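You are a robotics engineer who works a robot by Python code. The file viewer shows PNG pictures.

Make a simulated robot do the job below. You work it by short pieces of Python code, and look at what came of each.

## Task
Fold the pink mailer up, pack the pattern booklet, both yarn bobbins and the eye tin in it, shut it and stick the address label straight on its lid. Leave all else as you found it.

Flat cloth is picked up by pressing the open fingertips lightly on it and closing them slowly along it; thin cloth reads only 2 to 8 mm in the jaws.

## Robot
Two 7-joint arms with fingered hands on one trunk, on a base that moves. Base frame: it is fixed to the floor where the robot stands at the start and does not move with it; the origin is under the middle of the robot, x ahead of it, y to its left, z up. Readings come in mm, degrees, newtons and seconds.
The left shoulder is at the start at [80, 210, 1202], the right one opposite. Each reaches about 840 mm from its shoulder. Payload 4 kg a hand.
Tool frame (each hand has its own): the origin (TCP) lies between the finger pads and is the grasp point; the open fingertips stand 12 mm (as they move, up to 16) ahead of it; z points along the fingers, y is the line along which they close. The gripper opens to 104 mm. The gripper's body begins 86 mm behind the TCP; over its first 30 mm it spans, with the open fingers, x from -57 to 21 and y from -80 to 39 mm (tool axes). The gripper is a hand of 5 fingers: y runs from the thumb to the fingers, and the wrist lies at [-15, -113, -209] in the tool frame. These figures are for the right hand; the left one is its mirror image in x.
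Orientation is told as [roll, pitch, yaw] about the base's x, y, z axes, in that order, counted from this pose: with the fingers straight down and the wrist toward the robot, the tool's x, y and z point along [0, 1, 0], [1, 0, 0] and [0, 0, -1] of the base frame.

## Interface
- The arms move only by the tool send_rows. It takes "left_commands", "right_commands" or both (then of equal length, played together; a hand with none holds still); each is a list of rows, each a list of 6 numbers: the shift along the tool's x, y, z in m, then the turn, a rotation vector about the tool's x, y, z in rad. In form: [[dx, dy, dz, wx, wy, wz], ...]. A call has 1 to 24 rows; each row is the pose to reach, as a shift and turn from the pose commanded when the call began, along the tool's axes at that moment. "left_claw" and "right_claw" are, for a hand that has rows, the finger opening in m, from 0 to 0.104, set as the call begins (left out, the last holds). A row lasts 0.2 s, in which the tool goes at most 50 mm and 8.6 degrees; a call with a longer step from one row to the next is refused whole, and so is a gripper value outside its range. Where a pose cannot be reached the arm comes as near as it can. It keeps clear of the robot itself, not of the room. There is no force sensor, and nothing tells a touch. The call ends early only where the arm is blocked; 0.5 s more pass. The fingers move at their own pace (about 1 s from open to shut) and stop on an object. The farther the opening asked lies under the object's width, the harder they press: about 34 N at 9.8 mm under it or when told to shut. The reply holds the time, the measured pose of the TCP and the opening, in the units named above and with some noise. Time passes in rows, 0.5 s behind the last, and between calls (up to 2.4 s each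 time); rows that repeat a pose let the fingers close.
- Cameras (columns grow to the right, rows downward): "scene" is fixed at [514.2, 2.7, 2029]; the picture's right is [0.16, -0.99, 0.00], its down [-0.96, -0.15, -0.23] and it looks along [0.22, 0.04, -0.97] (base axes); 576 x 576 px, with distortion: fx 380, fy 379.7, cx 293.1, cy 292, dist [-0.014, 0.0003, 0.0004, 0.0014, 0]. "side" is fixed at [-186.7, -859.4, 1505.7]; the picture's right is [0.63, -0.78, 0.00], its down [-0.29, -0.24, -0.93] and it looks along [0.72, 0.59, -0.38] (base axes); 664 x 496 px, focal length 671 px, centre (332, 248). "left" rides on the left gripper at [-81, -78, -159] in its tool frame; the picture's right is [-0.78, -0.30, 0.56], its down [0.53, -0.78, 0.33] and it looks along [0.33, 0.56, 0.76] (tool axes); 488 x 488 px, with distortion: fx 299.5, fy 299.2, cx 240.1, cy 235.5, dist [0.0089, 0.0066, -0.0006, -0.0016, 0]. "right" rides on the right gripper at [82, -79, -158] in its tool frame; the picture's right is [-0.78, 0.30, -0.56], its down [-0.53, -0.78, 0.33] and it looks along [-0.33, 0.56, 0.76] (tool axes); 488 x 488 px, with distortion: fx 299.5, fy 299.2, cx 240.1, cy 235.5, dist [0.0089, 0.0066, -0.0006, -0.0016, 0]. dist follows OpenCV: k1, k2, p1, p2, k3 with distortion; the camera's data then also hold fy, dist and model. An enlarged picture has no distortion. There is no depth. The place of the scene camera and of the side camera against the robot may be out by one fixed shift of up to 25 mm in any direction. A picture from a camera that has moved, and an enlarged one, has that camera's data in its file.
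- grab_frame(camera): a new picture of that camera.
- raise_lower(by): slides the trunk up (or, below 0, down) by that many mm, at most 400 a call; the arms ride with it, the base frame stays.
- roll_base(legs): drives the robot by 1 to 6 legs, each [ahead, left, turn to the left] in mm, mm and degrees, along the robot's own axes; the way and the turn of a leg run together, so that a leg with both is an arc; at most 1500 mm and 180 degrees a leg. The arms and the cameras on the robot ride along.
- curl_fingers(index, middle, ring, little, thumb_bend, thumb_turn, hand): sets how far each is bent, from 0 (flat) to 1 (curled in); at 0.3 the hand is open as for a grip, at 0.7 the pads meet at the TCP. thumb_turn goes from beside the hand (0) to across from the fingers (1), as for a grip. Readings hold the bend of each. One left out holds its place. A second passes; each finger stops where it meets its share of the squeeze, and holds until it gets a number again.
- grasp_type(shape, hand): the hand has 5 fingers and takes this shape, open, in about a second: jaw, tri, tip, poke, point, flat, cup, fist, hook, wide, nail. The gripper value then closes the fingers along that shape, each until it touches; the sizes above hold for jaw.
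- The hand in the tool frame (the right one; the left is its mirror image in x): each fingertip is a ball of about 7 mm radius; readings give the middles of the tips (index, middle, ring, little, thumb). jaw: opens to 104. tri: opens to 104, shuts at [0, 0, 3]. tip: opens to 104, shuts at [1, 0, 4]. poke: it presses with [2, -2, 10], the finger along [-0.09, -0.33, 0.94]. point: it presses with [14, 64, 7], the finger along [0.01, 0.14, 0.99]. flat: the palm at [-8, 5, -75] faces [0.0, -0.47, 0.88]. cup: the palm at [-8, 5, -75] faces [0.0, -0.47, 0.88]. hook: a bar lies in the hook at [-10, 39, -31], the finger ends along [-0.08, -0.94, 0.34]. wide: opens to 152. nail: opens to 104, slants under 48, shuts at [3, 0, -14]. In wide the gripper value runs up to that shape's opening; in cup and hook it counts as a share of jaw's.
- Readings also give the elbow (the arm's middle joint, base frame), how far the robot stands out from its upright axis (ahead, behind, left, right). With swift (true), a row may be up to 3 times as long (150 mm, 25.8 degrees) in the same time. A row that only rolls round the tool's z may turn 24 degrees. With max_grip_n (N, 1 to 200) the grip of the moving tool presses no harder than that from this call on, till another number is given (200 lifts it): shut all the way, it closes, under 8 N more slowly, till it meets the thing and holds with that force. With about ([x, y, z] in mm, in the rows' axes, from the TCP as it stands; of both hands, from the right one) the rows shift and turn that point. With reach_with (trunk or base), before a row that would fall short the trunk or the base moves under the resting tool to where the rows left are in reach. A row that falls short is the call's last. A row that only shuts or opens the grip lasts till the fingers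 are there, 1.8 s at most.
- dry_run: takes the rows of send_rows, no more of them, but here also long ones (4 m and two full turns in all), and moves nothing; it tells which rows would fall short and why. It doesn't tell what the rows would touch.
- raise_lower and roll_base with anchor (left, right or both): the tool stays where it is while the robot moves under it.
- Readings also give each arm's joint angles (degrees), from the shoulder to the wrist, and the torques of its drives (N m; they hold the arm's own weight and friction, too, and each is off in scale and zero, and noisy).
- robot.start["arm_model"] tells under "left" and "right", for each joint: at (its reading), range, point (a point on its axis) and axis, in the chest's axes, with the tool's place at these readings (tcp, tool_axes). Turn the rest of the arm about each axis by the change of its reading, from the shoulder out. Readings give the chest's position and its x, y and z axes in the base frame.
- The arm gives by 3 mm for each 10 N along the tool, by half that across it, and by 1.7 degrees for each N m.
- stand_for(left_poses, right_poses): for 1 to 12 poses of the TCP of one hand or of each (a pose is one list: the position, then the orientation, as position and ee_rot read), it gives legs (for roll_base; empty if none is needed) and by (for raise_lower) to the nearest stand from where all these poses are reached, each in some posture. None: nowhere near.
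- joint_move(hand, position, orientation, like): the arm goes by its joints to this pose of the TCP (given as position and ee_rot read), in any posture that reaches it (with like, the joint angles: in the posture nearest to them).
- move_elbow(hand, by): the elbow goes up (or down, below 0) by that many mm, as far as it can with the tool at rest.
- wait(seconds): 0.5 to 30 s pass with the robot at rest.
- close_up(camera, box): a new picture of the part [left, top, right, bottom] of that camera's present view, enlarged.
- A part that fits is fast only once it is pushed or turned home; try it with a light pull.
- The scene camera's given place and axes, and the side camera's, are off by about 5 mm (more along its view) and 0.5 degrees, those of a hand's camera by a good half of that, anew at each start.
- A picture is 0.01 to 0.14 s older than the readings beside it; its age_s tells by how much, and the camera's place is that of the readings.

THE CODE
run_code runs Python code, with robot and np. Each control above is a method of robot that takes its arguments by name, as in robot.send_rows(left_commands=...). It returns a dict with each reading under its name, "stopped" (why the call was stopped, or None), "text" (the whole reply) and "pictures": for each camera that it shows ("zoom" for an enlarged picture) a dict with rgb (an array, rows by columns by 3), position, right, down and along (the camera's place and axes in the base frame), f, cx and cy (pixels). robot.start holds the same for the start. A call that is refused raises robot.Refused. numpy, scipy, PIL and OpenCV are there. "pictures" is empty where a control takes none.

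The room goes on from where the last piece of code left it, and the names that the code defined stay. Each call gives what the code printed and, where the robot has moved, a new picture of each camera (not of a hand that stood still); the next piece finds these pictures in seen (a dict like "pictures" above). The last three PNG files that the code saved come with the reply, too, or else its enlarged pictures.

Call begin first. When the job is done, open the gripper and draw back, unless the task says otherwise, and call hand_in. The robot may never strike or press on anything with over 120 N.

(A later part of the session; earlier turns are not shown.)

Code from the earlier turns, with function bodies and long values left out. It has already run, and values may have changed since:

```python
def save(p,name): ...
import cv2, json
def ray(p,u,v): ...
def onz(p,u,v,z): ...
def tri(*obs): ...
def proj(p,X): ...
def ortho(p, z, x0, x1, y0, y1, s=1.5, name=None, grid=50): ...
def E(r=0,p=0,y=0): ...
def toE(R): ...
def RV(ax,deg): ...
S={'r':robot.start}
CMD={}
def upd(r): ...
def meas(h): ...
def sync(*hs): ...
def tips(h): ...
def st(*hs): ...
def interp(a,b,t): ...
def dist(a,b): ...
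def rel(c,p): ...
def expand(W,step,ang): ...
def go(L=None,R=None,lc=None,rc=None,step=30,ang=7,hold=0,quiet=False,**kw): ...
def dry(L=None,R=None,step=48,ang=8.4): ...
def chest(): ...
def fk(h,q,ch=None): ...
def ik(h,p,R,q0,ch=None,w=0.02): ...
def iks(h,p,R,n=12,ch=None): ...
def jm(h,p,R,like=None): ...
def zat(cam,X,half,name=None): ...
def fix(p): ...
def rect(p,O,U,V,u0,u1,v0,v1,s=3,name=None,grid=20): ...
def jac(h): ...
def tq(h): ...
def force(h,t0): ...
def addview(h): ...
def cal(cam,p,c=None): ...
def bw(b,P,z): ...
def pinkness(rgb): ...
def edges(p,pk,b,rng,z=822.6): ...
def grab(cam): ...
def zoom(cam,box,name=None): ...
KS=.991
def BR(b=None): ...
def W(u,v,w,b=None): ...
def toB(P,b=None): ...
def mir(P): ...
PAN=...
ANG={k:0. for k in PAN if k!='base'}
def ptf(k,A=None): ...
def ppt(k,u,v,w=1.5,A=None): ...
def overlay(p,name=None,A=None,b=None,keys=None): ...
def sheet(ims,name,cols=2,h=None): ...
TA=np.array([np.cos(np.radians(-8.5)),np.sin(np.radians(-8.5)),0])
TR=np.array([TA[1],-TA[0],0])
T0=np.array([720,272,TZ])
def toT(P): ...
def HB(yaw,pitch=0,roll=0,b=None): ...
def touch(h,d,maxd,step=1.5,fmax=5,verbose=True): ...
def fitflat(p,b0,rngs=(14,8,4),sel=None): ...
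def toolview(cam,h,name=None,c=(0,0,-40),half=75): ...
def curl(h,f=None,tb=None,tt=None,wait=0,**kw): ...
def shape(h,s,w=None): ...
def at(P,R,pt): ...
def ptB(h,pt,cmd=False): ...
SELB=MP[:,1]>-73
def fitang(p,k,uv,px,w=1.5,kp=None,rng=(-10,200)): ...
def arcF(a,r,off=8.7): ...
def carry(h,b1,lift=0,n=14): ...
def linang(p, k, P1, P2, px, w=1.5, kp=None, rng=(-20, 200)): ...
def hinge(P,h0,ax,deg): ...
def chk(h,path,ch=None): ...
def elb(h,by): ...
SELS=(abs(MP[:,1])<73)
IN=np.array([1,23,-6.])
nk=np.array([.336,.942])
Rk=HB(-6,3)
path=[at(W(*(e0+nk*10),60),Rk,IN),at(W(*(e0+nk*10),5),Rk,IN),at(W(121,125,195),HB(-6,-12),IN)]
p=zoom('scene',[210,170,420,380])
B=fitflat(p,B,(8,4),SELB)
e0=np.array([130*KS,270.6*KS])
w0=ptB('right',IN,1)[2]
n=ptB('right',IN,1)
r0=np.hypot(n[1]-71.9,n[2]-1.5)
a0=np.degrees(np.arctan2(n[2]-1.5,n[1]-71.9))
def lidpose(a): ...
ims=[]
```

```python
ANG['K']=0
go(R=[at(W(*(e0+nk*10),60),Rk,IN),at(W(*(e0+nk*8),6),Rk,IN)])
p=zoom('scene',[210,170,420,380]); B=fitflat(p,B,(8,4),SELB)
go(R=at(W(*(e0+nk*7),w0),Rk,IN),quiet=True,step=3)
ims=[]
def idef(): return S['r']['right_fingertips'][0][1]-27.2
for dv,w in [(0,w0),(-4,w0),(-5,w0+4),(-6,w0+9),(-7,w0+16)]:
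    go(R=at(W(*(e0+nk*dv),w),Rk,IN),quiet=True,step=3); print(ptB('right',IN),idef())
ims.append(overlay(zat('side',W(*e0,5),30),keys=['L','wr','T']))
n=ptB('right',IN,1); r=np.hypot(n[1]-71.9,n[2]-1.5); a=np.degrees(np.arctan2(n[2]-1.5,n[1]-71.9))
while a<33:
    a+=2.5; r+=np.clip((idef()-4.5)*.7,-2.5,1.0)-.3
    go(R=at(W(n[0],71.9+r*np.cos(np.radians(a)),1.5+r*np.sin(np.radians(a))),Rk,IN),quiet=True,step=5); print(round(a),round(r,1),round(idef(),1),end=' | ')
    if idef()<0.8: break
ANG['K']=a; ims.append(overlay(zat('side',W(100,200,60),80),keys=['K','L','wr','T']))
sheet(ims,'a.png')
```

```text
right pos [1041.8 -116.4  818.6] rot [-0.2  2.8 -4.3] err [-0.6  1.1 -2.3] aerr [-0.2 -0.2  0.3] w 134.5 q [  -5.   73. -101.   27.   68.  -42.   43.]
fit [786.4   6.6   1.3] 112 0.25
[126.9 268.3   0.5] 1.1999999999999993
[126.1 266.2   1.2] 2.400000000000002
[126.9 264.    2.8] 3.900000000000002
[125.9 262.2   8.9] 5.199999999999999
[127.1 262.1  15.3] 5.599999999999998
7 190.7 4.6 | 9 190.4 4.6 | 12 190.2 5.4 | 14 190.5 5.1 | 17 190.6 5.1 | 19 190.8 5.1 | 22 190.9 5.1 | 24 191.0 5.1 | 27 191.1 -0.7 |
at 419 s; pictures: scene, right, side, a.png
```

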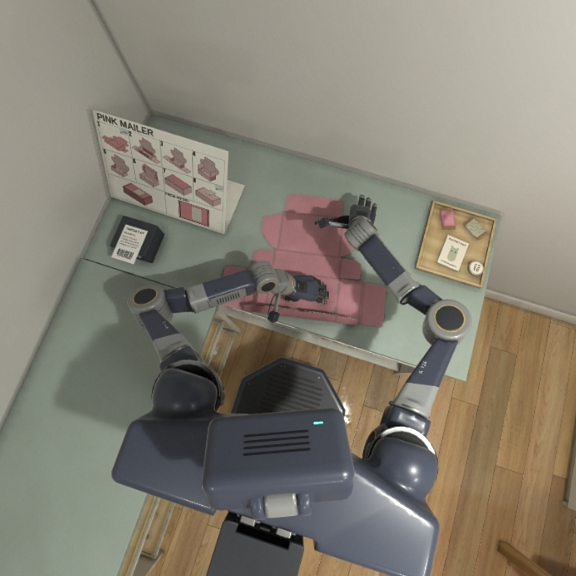

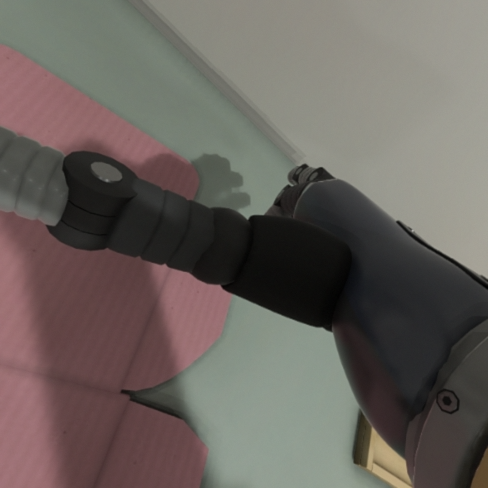

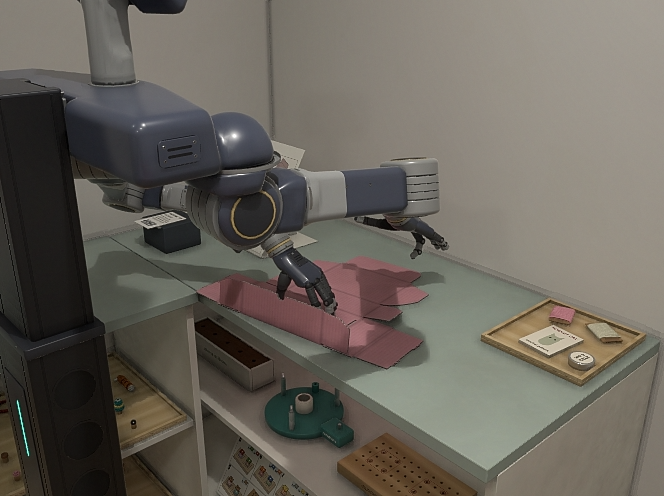

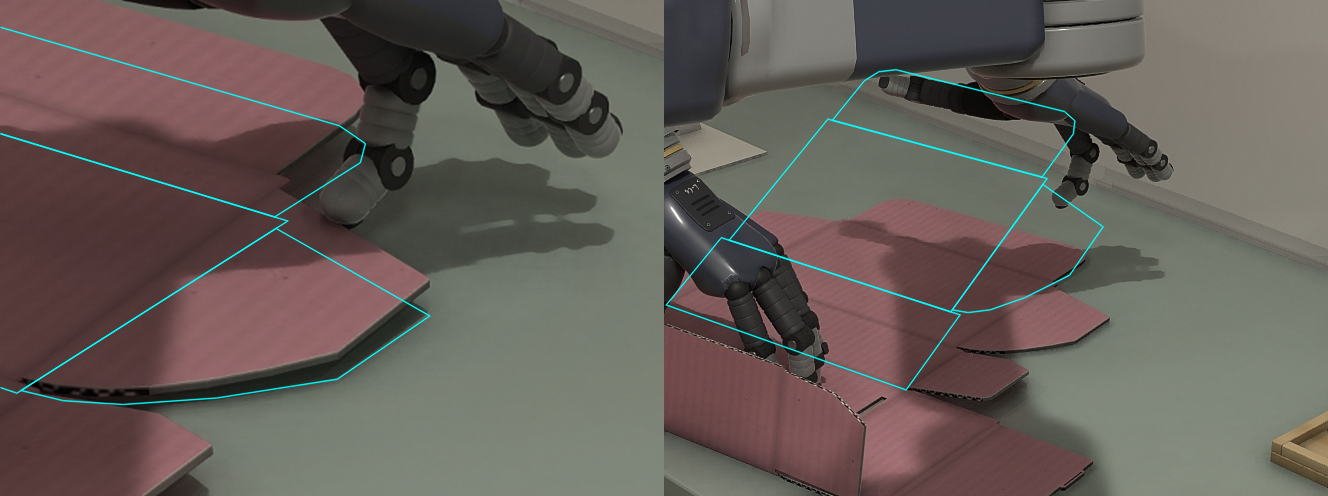

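```python
ANG['K']=0
go(R=[at(W(*(e0+nk*10),60),Rk,IN),at(W(*(e0+nk*8),6),Rk,IN)],quiet=True)
go(R=at(W(*(e0+nk*7),w0),Rk,IN),quiet=True,step=3)
go(R=[at(W(*(e0+nk*dv),w),Rk,IN) for dv,w in [(0,w0),(-4,w0),(-4.5,w0),(-5,w0+4),(-6,w0+9),(-7,w0+16)]],quiet=True,step=2)
ims=[]
def lidp(a):
    r=np.interp(a,[4,12,20,28,36,50],[190.2,188.5,185,181,178,175])
    return at(W(n[0],71.9+r*np.cos(np.radians(a)),1.5+r*np.sin(np.radians(a))),Rk,IN)
for a1,a2 in ((5,18),(18,28),(28,38),(38,48)):
    go(R=[lidp(a) for a in np.linspace(a1,a2,7)[1:]],quiet=True); print(a2,S['r']['right_fingertips'][0])
    ANG['K']=a2; ims.append(overlay(zat('side',W(100,200,70),80),keys=['K','L','wr','T']))
    if idef()<.8: break
sheet(ims,'a.png')
```

```text
18 [0.7, 34.2, -11.9]
28 [-0.1, 36.0, -11.9]
38 [0.2, 33.0, -12.9]
48 [1.6, 27.0, -13.8]
at 434 s; pictures: scene, right, side, a.png
```

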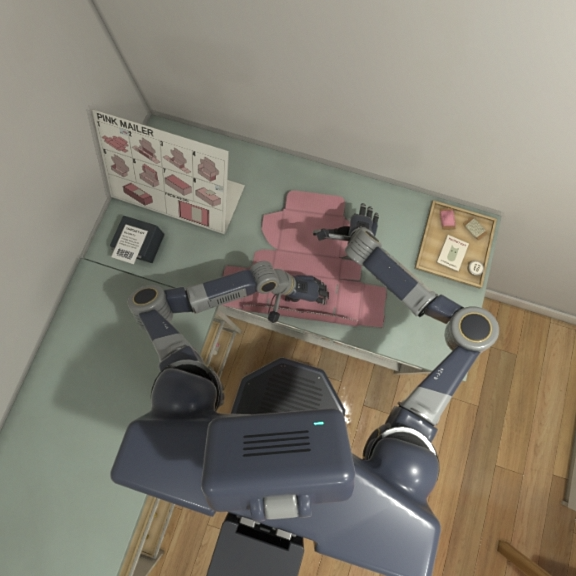

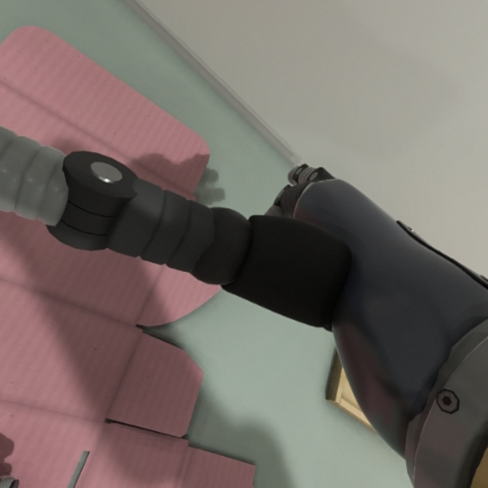

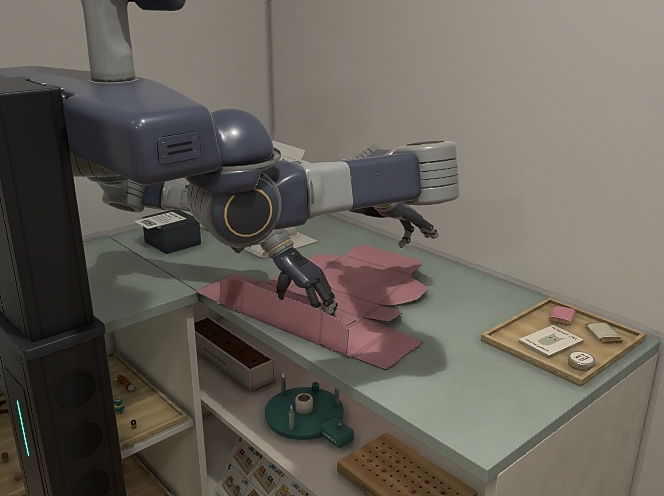

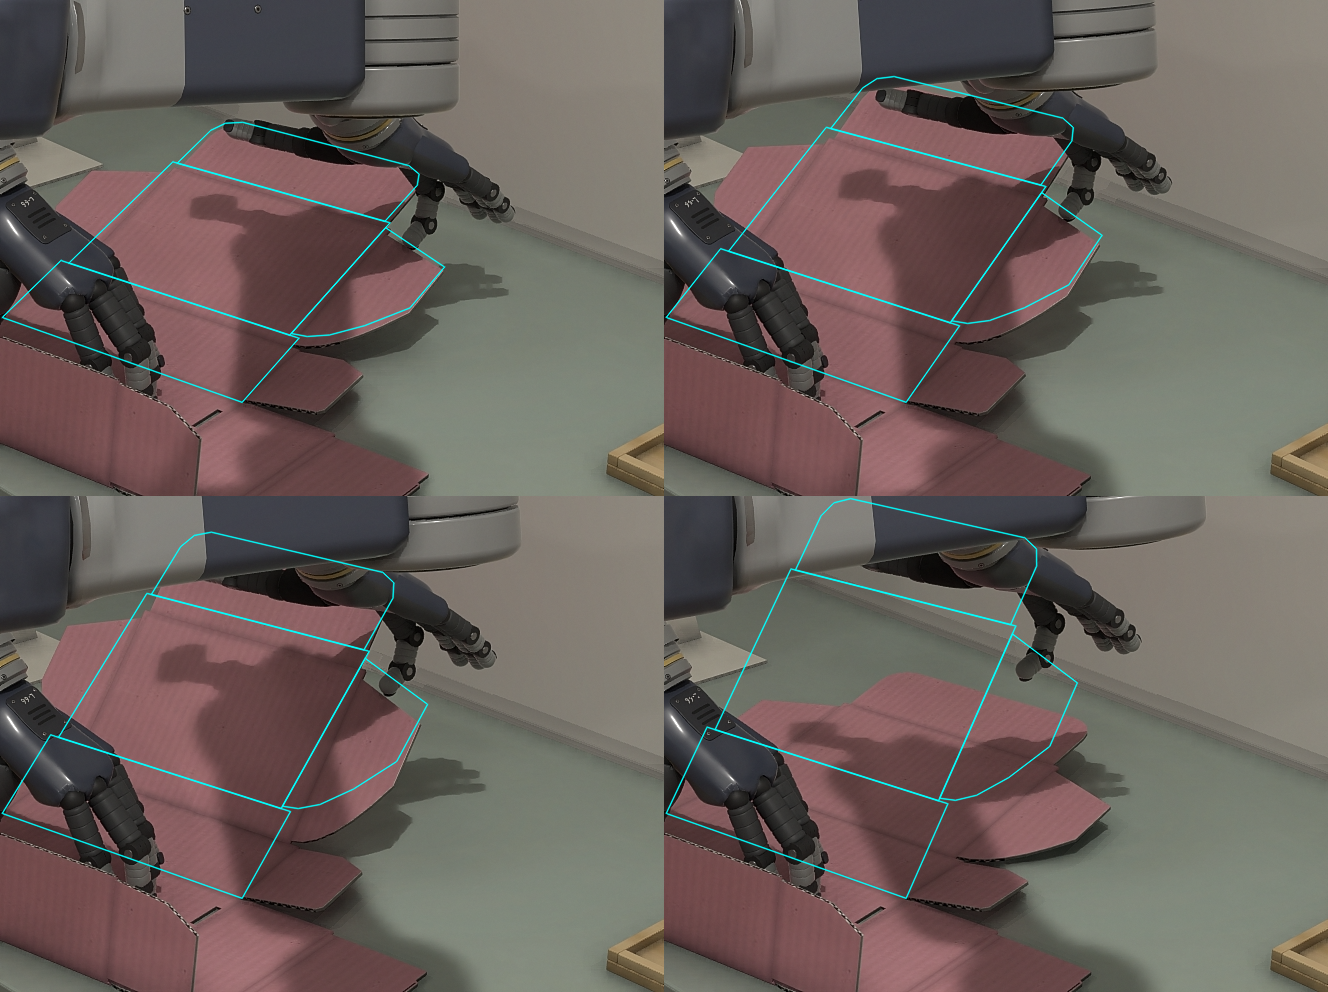

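```python
ANG['K']=0
go(R=[at(W(200,150,170),HB(30,0),IN),at(W(230,60,170),HB(50,-5),IN)])
p,R=CMD['left']; go(L=(p+[0,0,25],R))
def roll_to(x,y,hd,anchor=None):
    x0,y0,h0=S['r']['robot x, y, heading']; d=np.array([x-x0,y-y0]); c,s=np.cos(np.radians(h0)),np.sin(np.radians(h0))
    legs=[[float(d[0]*c+d[1]*s),float(-d[0]*s+d[1]*c),0.]] if np.linalg.norm(d)>3 else []
    if abs(hd-h0)>.5: legs.append([0,0,float(hd-h0)])
    r=upd(robot.roll_base(legs=legs,**({'anchor':anchor} if anchor else {}))); sync(); print(r['robot x, y, heading'],r['stopped'],toT([*r['robot x, y, heading'][:2],0]))
Pt=T0+TA*-325+TR*420; roll_to(Pt[0],Pt[1],10,'both')
r=upd(robot.raise_lower(by=-40,anchor='both')); sync(); st(); print(r['chest position'],toB(r['left_elbow']),toB(r['right_elbow']))
curl('right',f=[0,0.03,0,0.1],tb=0,tt=0,wait=1)
ANG['L']=9; ANG['ker']=12; ANG['wr']=3
sheet([overlay(zat('right',W(150,200,20),110)),overlay(zat('side',W(150,200,20),60))],'a.png')
```

```text
right pos [ 837.3 -239.7  979.5] rot [-0.4 -5.2 51.8] err [-0.9  0.4 -2.2] aerr [-0.1 -0.4  0.5] w 134.6 q [ 58.  82. -91.  92. 103. -52. -34.]
left pos [772.2  -4.8 850.8] rot [  0.   -1.2 -83.6] err [ 0.1 -1.2  0.1] aerr [-0.2 -0.   0. ] w 98.7 q [  50.   61. -102.   99.   77.  -50.  -29.]
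[339.9, -91.0, 10.1] None [ 415.2 -322.3 -819.7]
left pos [773.3  -3.4 851.7] rot [ -0.3  -1.2 -83.1] err [0. 0. 0.] aerr [0. 0. 0.] w 97.9 q [ 34.  67. -91.  86.  94. -60. -49.]
right pos [ 839.6 -238.   979.8] rot [-0.2 -5.3 51.8] err [0. 0. 0.] aerr [0. 0. 0.] w 134.6 q [ 76.  90. -91. 108.  98. -48. -13.]
[341.0, -94.2, 1182.9] [-331.  -216.9  244.9] [ 570.9 -241.3  364.5]
right [0.01, 0.03, 0.0, 0.08, 0.0, 0.02] [[12.0, 95.3, -24.6], [-11.3, 103.0, -15.6], [-32.2, 98.1, -24.0], [-50.4, 71.2, -30.3], [106.6, -45.4, -89.8]]
at 449 s; pictures: scene, right, left, side, a.png
```

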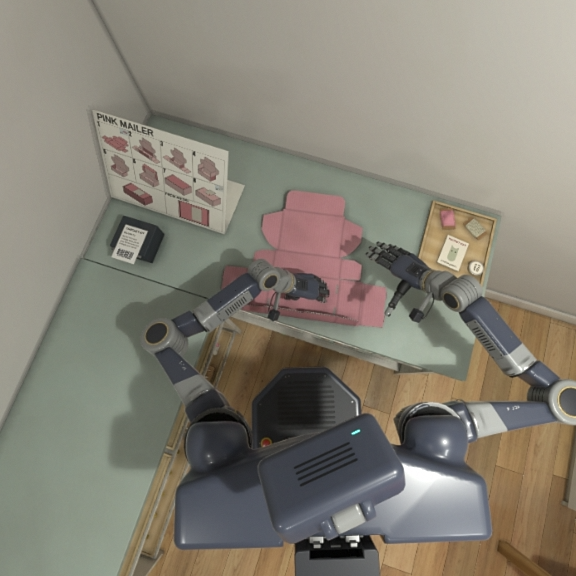

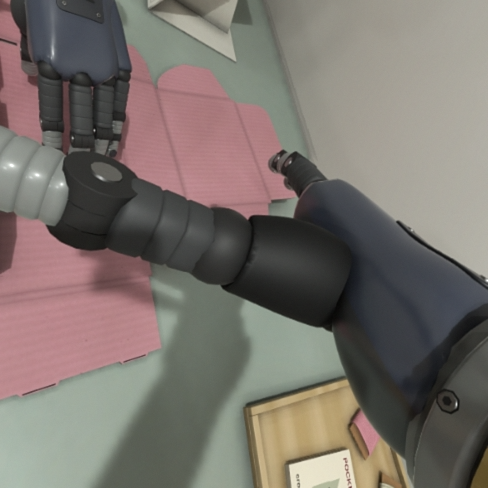

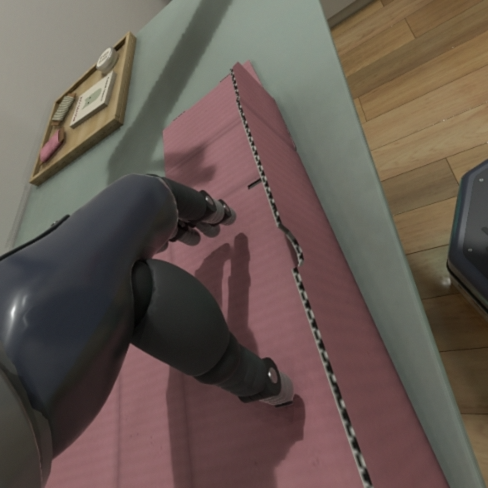

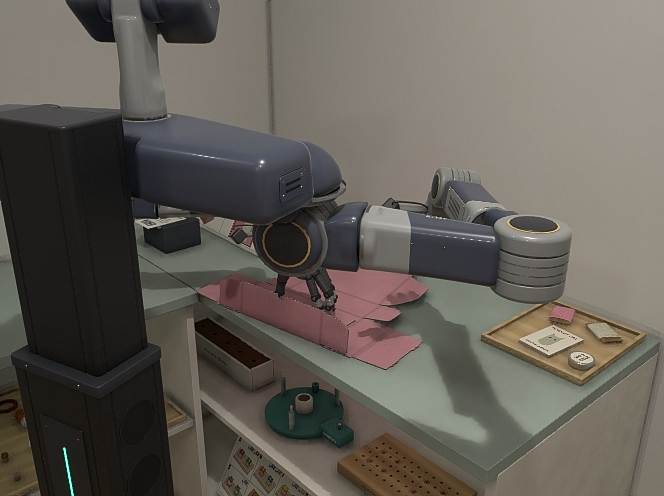

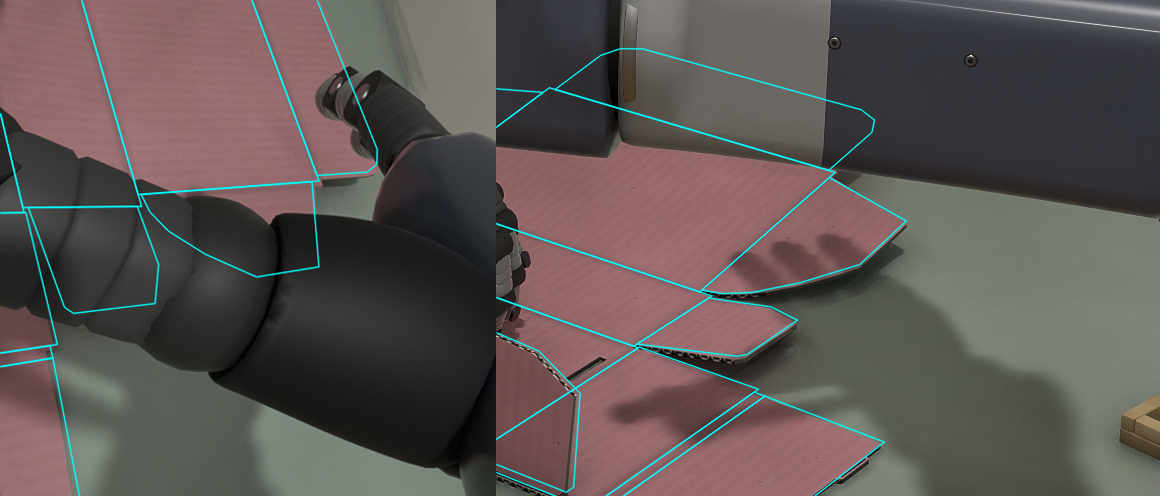

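```python
MCP=np.array([[10,29,-80],[-10,36,-77],[-27,30,-80],[-44,22,-84.]])
def handmodel(h,T=None):
    T=np.array(S['r'][h+'_fingertips'] if T is None else T,float).copy(); m=np.array([1 if h=='right' else -1,1,1]); T*=m
    out=[]
    def cap(n,a,b,r1,r2,k=6):
        for t in np.linspace(0,1,k): out.append((n,(np.array(a)*(1-t)+np.array(b)*t)*m,r1*(1-t)+r2*t))
    for i,nm in enumerate(('idx','mid','ring','lit')):
        a=MCP[i]; d=T[i]-a; L=np.linalg.norm(d); l=(44.5,45.5,44.5,40)[i]; hh=np.sqrt(max(0,l*l-L*L/4)); nrm=np.array([0,d[2],-d[1]])/np.hypot(d[1],d[2])
        pip=a+d/2+nrm*hh*.85; cap(nm+'P',a,pip,9,8); cap(nm,pip,T[i],7.5,7.3,7)
    for x in (-42,-25,-8,8): cap('palm',[x,22,-88],[x*.7-5,-40,-118],13,20)
    b=np.array([14,-38,-95.]); cap('thumbB',b,b+(T[4]-b)*.4,16,12,4); cap('thumb',b+(T[4]-b)*.4,T[4],10,7.5,7)
    cap('wrist',[-15,-58,-135],[-15,-113,-209],32,48,5); cap('cam',[82,-84,-165],[82,-84,-165],26,26,1); cap('stalk',[10,-90,-175],[82,-88,-172],9,9,5)
    return [o[0] for o in out],np.array([o[1] for o in out]),np.array([o[2] for o in out])
def pdist(k,P,A=None):
    R,t=ptf(k,A); Q=(P-t)@R; poly=(np.array(PAN[k][3])*KS).astype(np.float32)
    d2=np.array([max(0,-cv2.pointPolygonTest(poly,(float(q[0]),float(q[1])),True)) for q in Q])
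    return np.hypot(d2,Q[:,2]-1.5)-1.5,Q
def clear(h,pose,A=None,T=None,other=None,thr=6,skip=()):
    nm,C,r=handmodel(h,T); P=toB(pose[0]+C@pose[1].T); o=[]
    i=np.argmin(P[:,2]-r)
    if P[i,2]-r[i]<thr: o.append(f'table:{nm[i]} {P[i,2]-r[i]:.0f}')
    for k in PAN:
        if k in skip: continue
        d,Q=pdist(k,P,A); d=d-r; i=np.argmin(d)
        if d[i]<thr: o.append(f'{k}:{nm[i]} {d[i]:.0f}')
    if other is not None:
        h2='left' if h=='right' else 'right'; n2,C2,r2=handmodel(h2,other[2] if len(other)>2 else None); P2=toB(other[0]+C2@other[1].T)
        D=np.linalg.norm(P[:,None]-P2[None],axis=2)-r[:,None]-r2[None]; i,j=np.unravel_index(D.argmin(),D.shape)
        if D[i,j]<25: o.append(f'HAND {nm[i]}-{n2[j]} {D[i,j]:.0f}')
    return ', '.join(o)
def showhand(p,h):
    im=p['rgb'].copy(); nm,C,r=handmodel(h); q,R=meas(h); P=q+C@R.T
    for X,rr in zip(P,r):
        d=(X-p['position'])@p['along']
        if d>30: cv2.circle(im,tuple(int(x) for x in proj(p,X)),int(rr*p['f']/d),(255,255,0),1)
    return im
curl('right',f=[.05,0.02,0,0.05],wait=.5); ANG['L']=8
MT=np.array(S['r']['right_fingertips'][1])
SP=[((190,235,9),58,-15,0,8),((150,247,9),58,-15,0,10),((120,235,22),64,-19,8,6),((95,200,55),76,-28,25,2),((88,155,85),86,-35,50,0),((88,110,88),90,-32,80,0)]
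path=[at(W(*P),HB(y,p),MT) for P,y,p,_,_ in SP]
chk('right',path)
for P,s in zip(path,SP): print(s,clear('right',P,{**ANG,'K':s[3],'L':s[4]},other=CMD['left']))
sheet([showhand(zat('scene',meas('right')[0]+[-30,-30,60],60),'right'),showhand(zat('side',meas('left')[0]+[0,0,60],70),'left')],'a.png')
```

```text
right [0.05, 0.02, 0.0, 0.03, 0.0, 0.02] [[10.2, 90.4, -19.7], [-11.3, 103.0, -15.6], [-32.2, 98.1, -24.0], [-52.0, 74.1, -32.9], [106.6, -45.4, -89.8]]
right [ 52.  46. -60.  57.  86. -60. -70.] e 0.0 mg 55 elbow [ 443. -198.  147.]
right [ 42.  42. -47.  56.  76. -61. -67.] e 0.0 mg 54 elbow [ 404. -186.  131.]
right [ 39.  43. -44.  53.  81. -63. -74.] e 0.0 mg 51 elbow [ 395. -178.  132.]
right [ 35.  45. -40.  46.  93. -73. -89.] e 0.0 mg 42 elbow [ 387. -164.  138.]
right [ 36.  46. -43.  43. 102. -82. -96.] e 0.0 mg 33 elbow [ 393. -161.  144.]
right [ 45.  45. -56.  56. 105. -82. -91.] e 0.0 mg 33 elbow [ 421. -183.  142.]
((190, 235, 9), 58, -15, 0, 8) table:mid 2
((150, 247, 9), 58, -15, 0, 10) table:mid 2, wr:mid -8
((120, 235, 22), 64, -19, 8, 6) wr:ring -9
((95, 200, 55), 76, -28, 25, 2) L:idx -8, wr:mid -9
((88, 155, 85), 86, -35, 50, 0) L:idx -4, wr:midP -8
((88, 110, 88), 90, -32, 80, 0) K:idx 3, L:idx -7, wr:idxP -9
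at 454 s; pictures: scene, side, a.png
```

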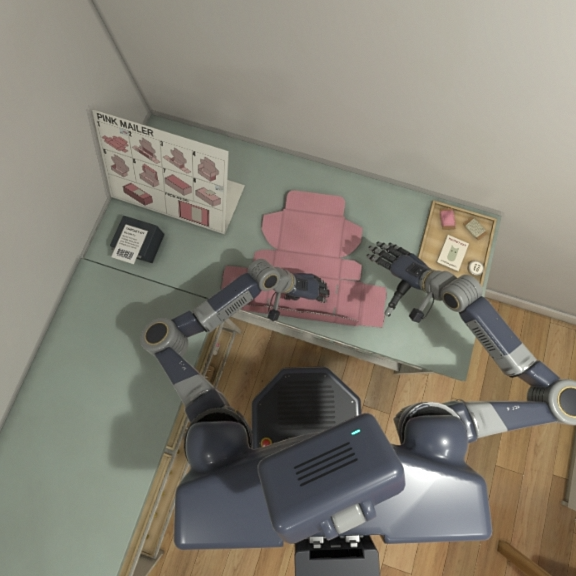

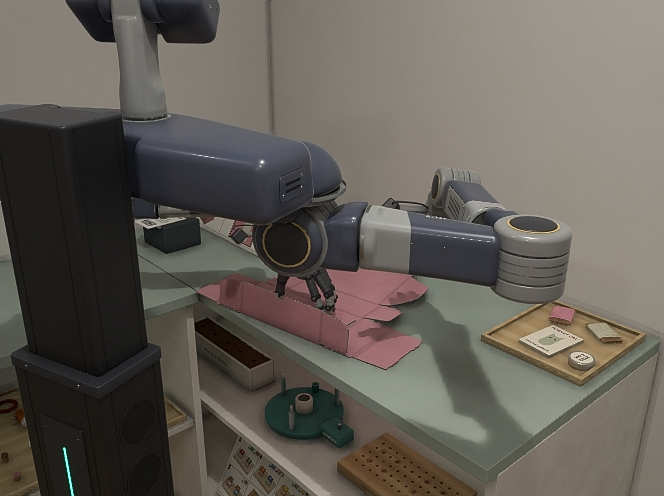

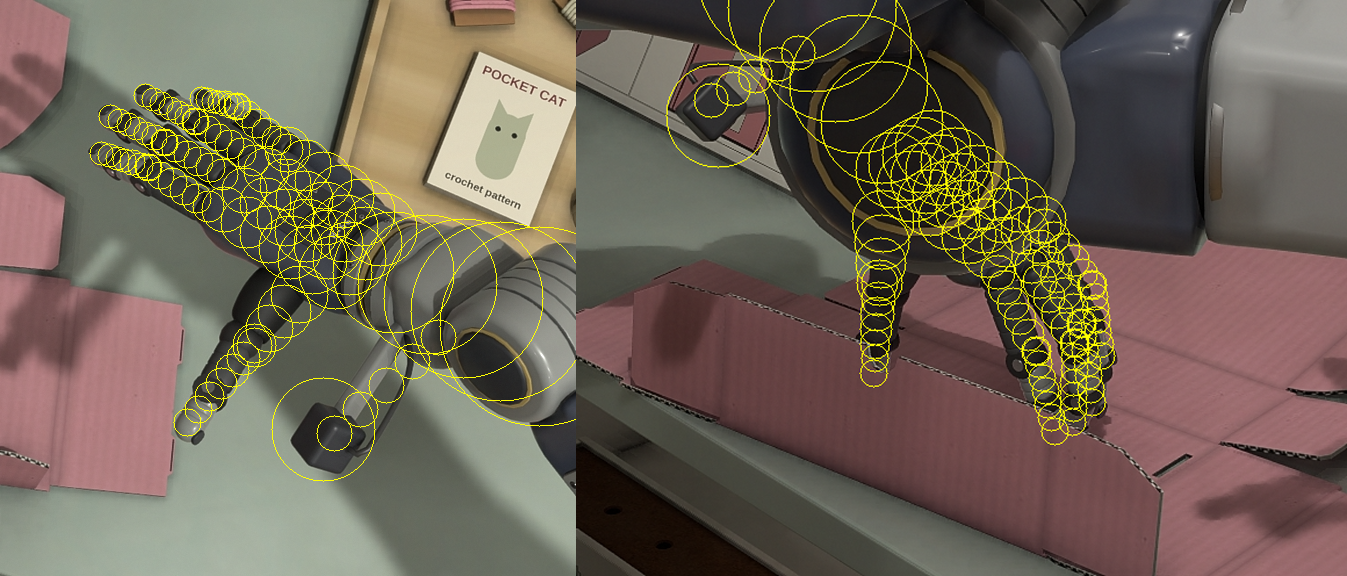

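```python
curl('right',f=[None,None,.05,None])
go(L=[(W(10,-15,22),HB(-85,-1)),(W(10,-15,6),HB(-85,-1))],step=5)
go(R=[at(W(200,200,90),HB(58,-12),MT),at(W(190,235,30),HB(58,-15),MT),path[0]]); print(toB(tips('right')),toB(S['r']['right_elbow']))
ims=[zat('right',W(150,230,20),90)['rgb']]
go(R=path[1],step=5); print(toB(tips('right'))); ims.append(zat('right',W(150,230,20),90)['rgb'])
ims.append(zat('side',W(150,230,20),60)['rgb']); sheet(ims,'a.png',3)
```

```text
right [0.05, 0.02, 0.05, 0.03, 0.0, 0.02] [[10.2, 90.4, -19.7], [-11.3, 103.0, -15.6], [-31.3, 93.0, -17.8], [-52.0, 74.1, -32.9], [106.6, -45.4, -89.8]]
left pos [770.9  -4.3 831.9] rot [  0.5  -1.9 -83.6] err [-0.7 -0.5  6.2] aerr [-0.8 -0.6  0.1] w 96.9 q [ 34.  64. -92.  84.  93. -58. -52.]
right pos [ 966.4 -253.8  786.9] rot [  0.1 -14.9  59.5] err [-0.6  0.7 -0.1] aerr [-0.   0.1  0.3] w 167.0 q [ 57.  58. -86.  57. 111. -48. -72.]
[[189.  208.9   9.5]
 [189.  234.2   8.7]
 [208.2 245.8   8.3]
 [238.  251.7  18. ]
 [265.2  48.5  42.5]] [ 489.9 -187.2  204.3]
right pos [ 976.5 -215.4  786.3] rot [  0.2 -14.9  59.5] err [-1.6 -1.2 -0.7] aerr [0.  0.2 0.3] w 169.7 q [ 51.  58. -86.  56. 110. -44. -69.]
[[145.7 223.1  19. ]
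 [150.8 244.6   9.2]
 [170.1 256.8   7.6]
 [199.8 262.8  17.3]
 [227.2  59.5  42.1]]
at 464 s; pictures: scene, right, left, side, a.png
```

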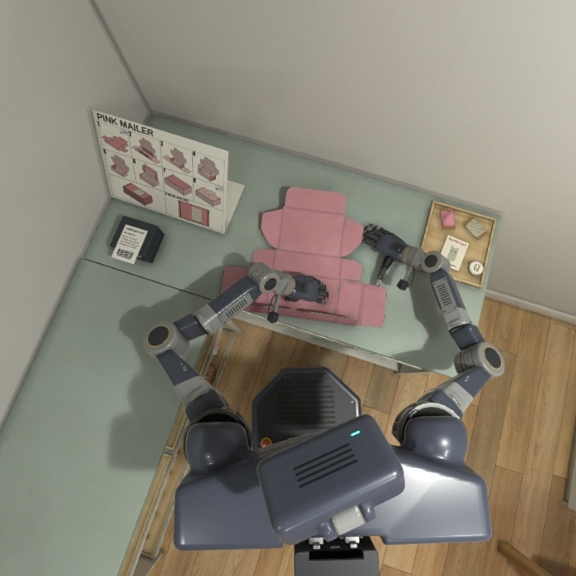

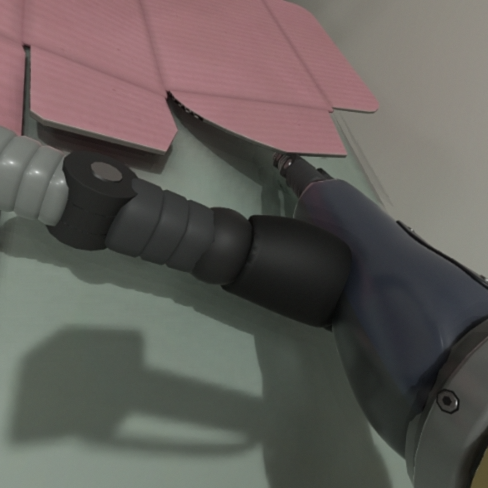

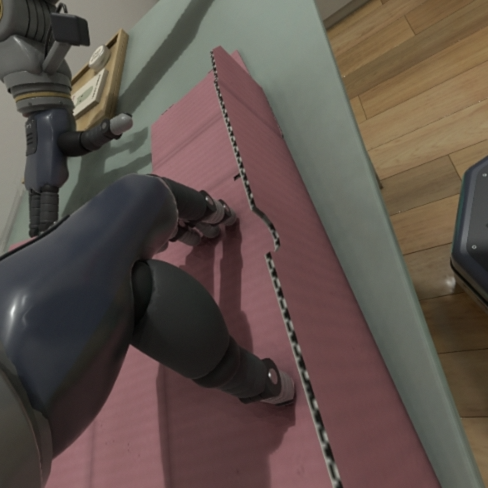

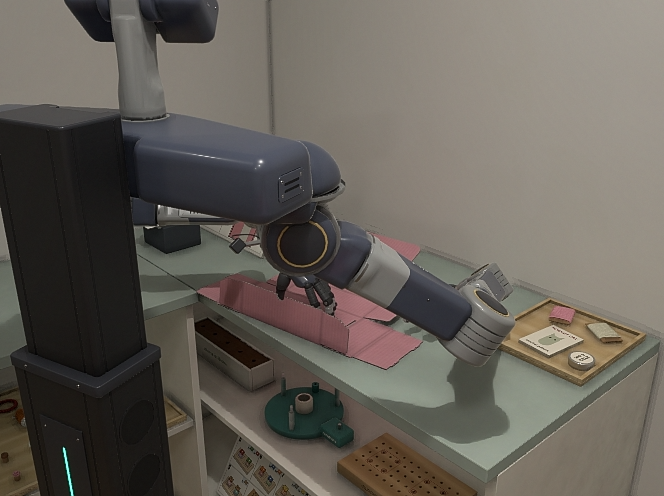

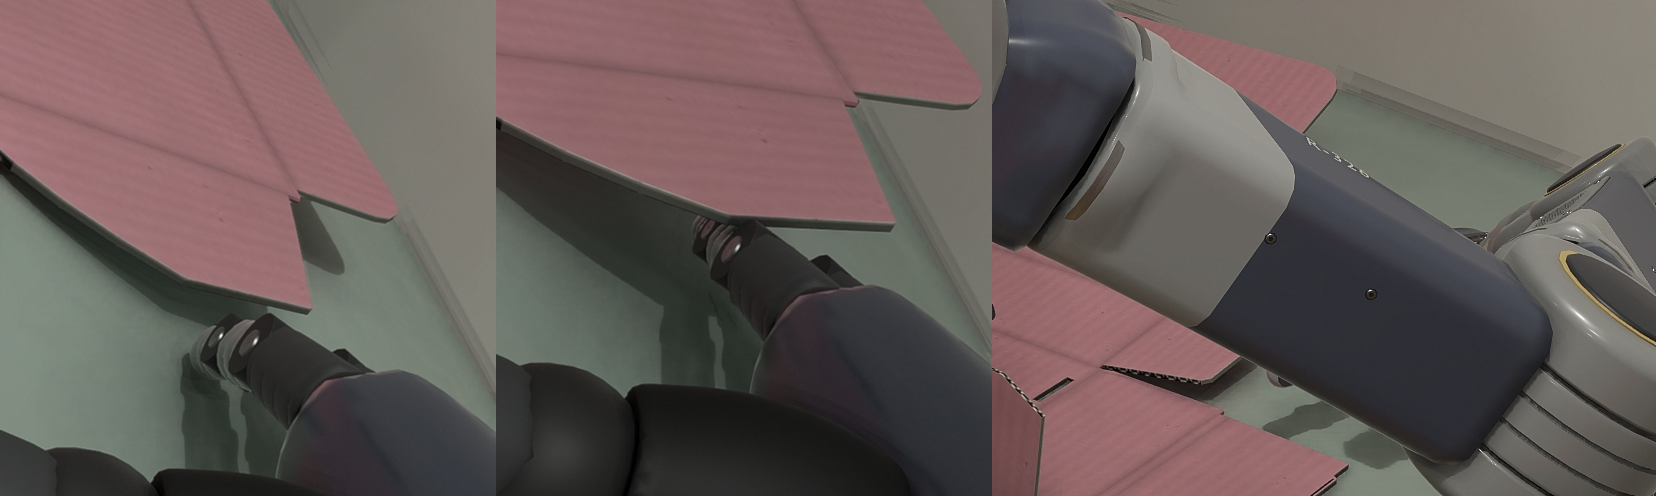

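```python
ims=[]
for i in (2,3):
    go(R=path[i],step=6,ang=2); print(toB(tips('right'))[:3].round(),toB(S['r']['right_elbow']))
    ANG['K']=SP[i][3]; ANG['L']=SP[i][4]
    ims+=[overlay(zat('right',W(120,190,50),130)),overlay(zoom('scene',[240,180,420,360]))]
sheet(ims,'a.png',2)
```

```text
right pos [ 974.7 -188.9  793.7] rot [  0.2 -19.2  65. ] err [-0.4 -1.6  0.3] aerr [ 0.3  0.1 -0.2] w 169.8 q [ 48.  56. -82.  54. 114. -48. -77.]
[[118. 211.  37.]
 [122. 234.  24.]
 [140. 248.  21.]] [ 458.1 -163.3  196.4]
right pos [ 957.5 -164.8  812.4] rot [  0.6 -28.   76.6] err [-1.5 -1.7 -0.2] aerr [ 0.1  0.5 -0.4] w 170.7 q [ 44.  55. -75.  46. 124. -62. -93.]
[[100. 177.  67.]
 [ 97. 199.  56.]
 [112. 216.  52.]] [ 440.4 -152.   187.4]
at 469 s; pictures: scene, right, side, a.png
```

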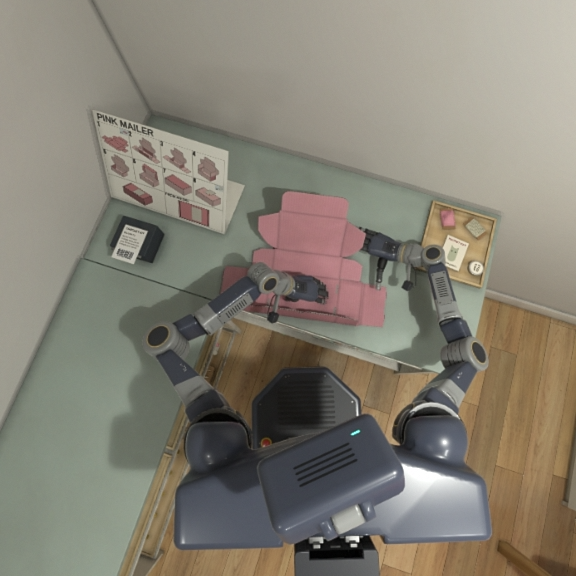

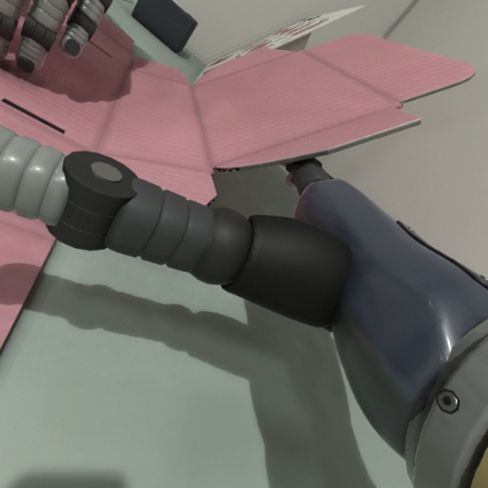

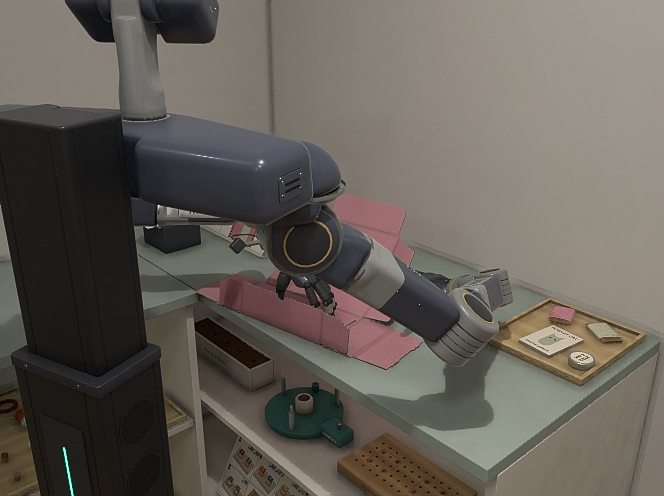

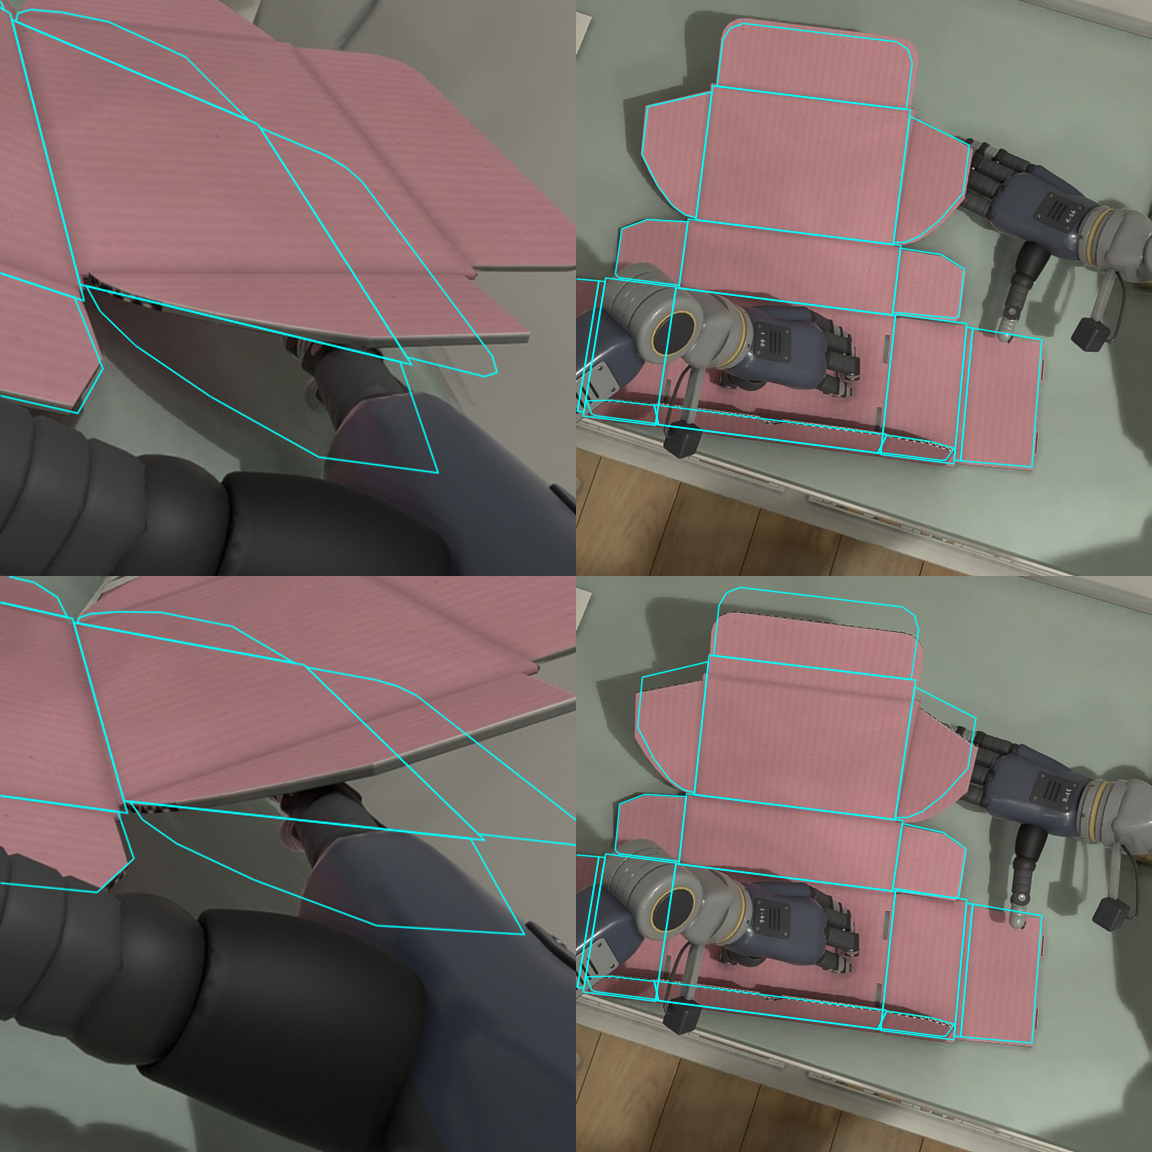

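```python
print(S['r']['right_fingertips'],S['r']['right_bend'])
SP2=[((95,182,52),82,-24,35),((90,160,48),86,-23,45),((88,140,52),89,-23,60),((88,115,56),91,-23,80),((88,97,56),92,-23,96)]
path=[at(W(*P),HB(y,p),MT) for P,y,p,_ in SP2]
chk('right',path[1:3])
for P,s in zip(path,SP2): print(s,clear('right',P,{**ANG,'K':s[3],'L':5},other=CMD['left']))
ims=[]
for seg in (path[:3],):
    go(R=seg,step=6,ang=2); print(toB(tips('right'))[:3].round(),toB(S['r']['right_elbow']))
    ANG['K']=60; ANG['L']=8
    ims+=[overlay(grab('right')),overlay(zoom('scene',[240,180,420,360]))]
sheet(ims,'a.png',2)
```

```text
[[10.1, 101.0, -30.0], [-10.8, 103.0, -16.7], [-31.3, 93.0, -17.8], [-52.0, 74.1, -32.9], [106.6, -45.4, -89.8]] [0.0, 0.02, 0.05, 0.03, 0.0, 0.02]
right [ 38.  50. -52.  46.  98. -78. -91.] e 0.0 mg 37 elbow [ 406. -153.  159.]
right [ 40.  50. -55.  49. 100. -80. -91.] e 0.0 mg 35 elbow [ 415. -157.  160.]
((95, 182, 52), 82, -24, 35) L:idx -7, wr:idx -9
((90, 160, 48), 86, -23, 45) L:idx -4, wr:idx -9
((88, 140, 52), 89, -23, 60) K:idx 1, L:idx -1, ker:idx 5, wr:idxP -5
((88, 115, 56), 91, -23, 80) K:idx 1, L:idx 1, ker:idx 2, wr:idx 1
((88, 97, 56), 92, -23, 96) K:idx 2, L:idx 3, ker:idx 3, wr:idx 4
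right pos [ 919.3 -168.9  818.8] rot [  0.9 -23.6  89.2] err [ 1.9 -1.8  1.7] aerr [ 0.6  0.8 -0.7] w 172.2 q [ 45.  58. -78.  49. 121. -72. -93.]
[[ 98. 124.  70.]
 [ 91. 143.  55.]
 [101. 163.  52.]] [ 450.2 -148.9  203.2]
at 474 s; pictures: scene, right, side, a.png
```

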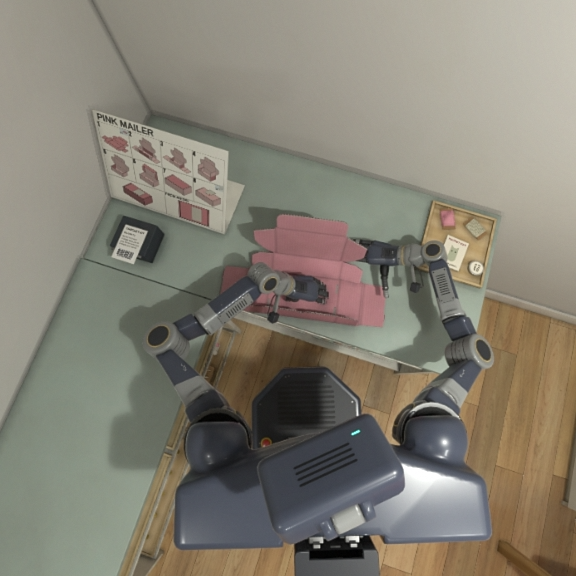

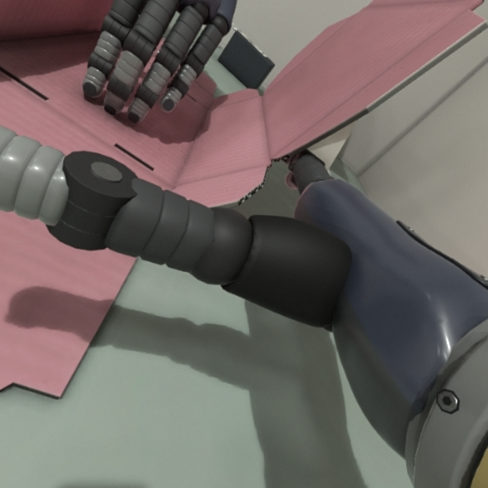

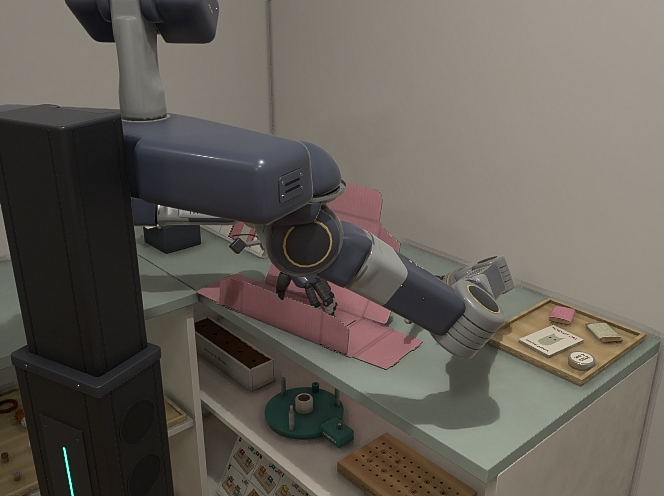

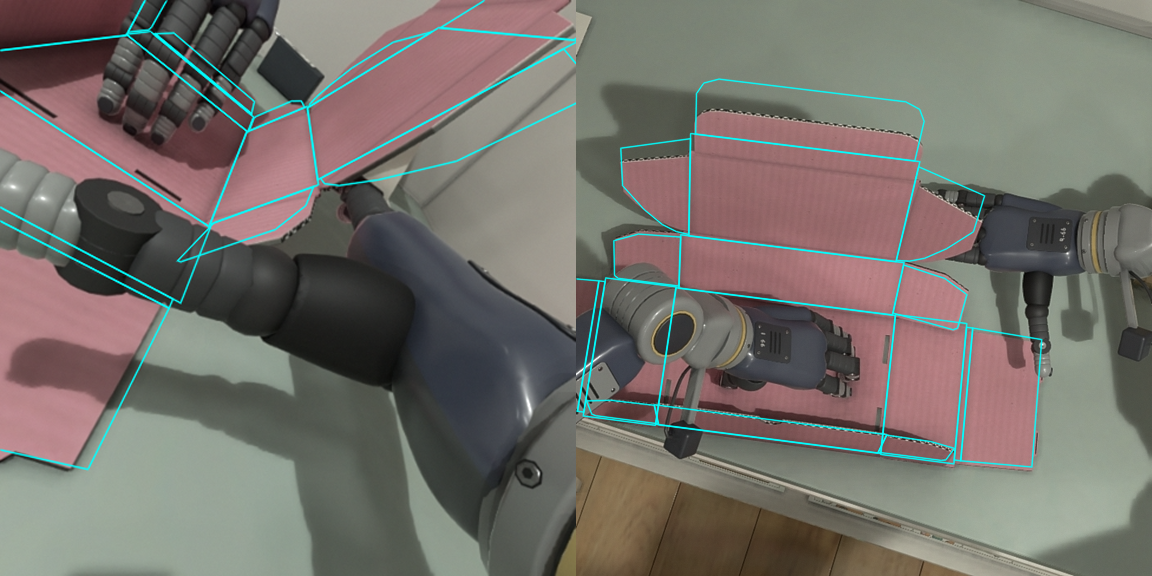

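```python
go(R=[at(W(86,115,50),HB(91,-23),MT),at(W(86,96,50),HB(92,-23),MT)],step=6,ang=2); print(toB(tips('right'))[:3].round())
ANG['K']=88; ANG['L']=14; ANG['ker']=0
ims=[overlay(grab('right')),overlay(zoom('scene',[240,180,420,360]))]
go(R=[at(W(88,120,42),HB(91,-21),MT),at(W(88,150,32),HB(90,-19),MT)],step=6,ang=2)
ANG['K']=50; ANG['L']=10
p=zoom('scene',[240,180,420,360]); B=fitflat(p,B,(8,4),SELS)
ims+=[overlay(grab('right')),overlay(p)]
sheet(ims,'a.png',2)
```

```text
right pos [ 876.9 -167.8  817. ] rot [  0.7 -23.4  92.4] err [-1.1 -1.3  1.9] aerr [ 0.4  0.7 -0.6] w 172.0 q [ 51.  56. -82.  59. 118. -71. -91.]
[[ 97.  78.  69.]
 [ 88.  96.  53.]
 [ 97. 117.  50.]]
right pos [ 927.7 -172.2  804. ] rot [  0.3 -18.8  91.2] err [-1.3 -1.6  0.6] aerr [-0.2  0.3  0. ] w 168.6 q [ 41.  60. -79.  44. 120. -72. -95.]
fit [785.    5.9   0.9] 39 0.1
at 480 s; pictures: scene, right, side, a.png
```

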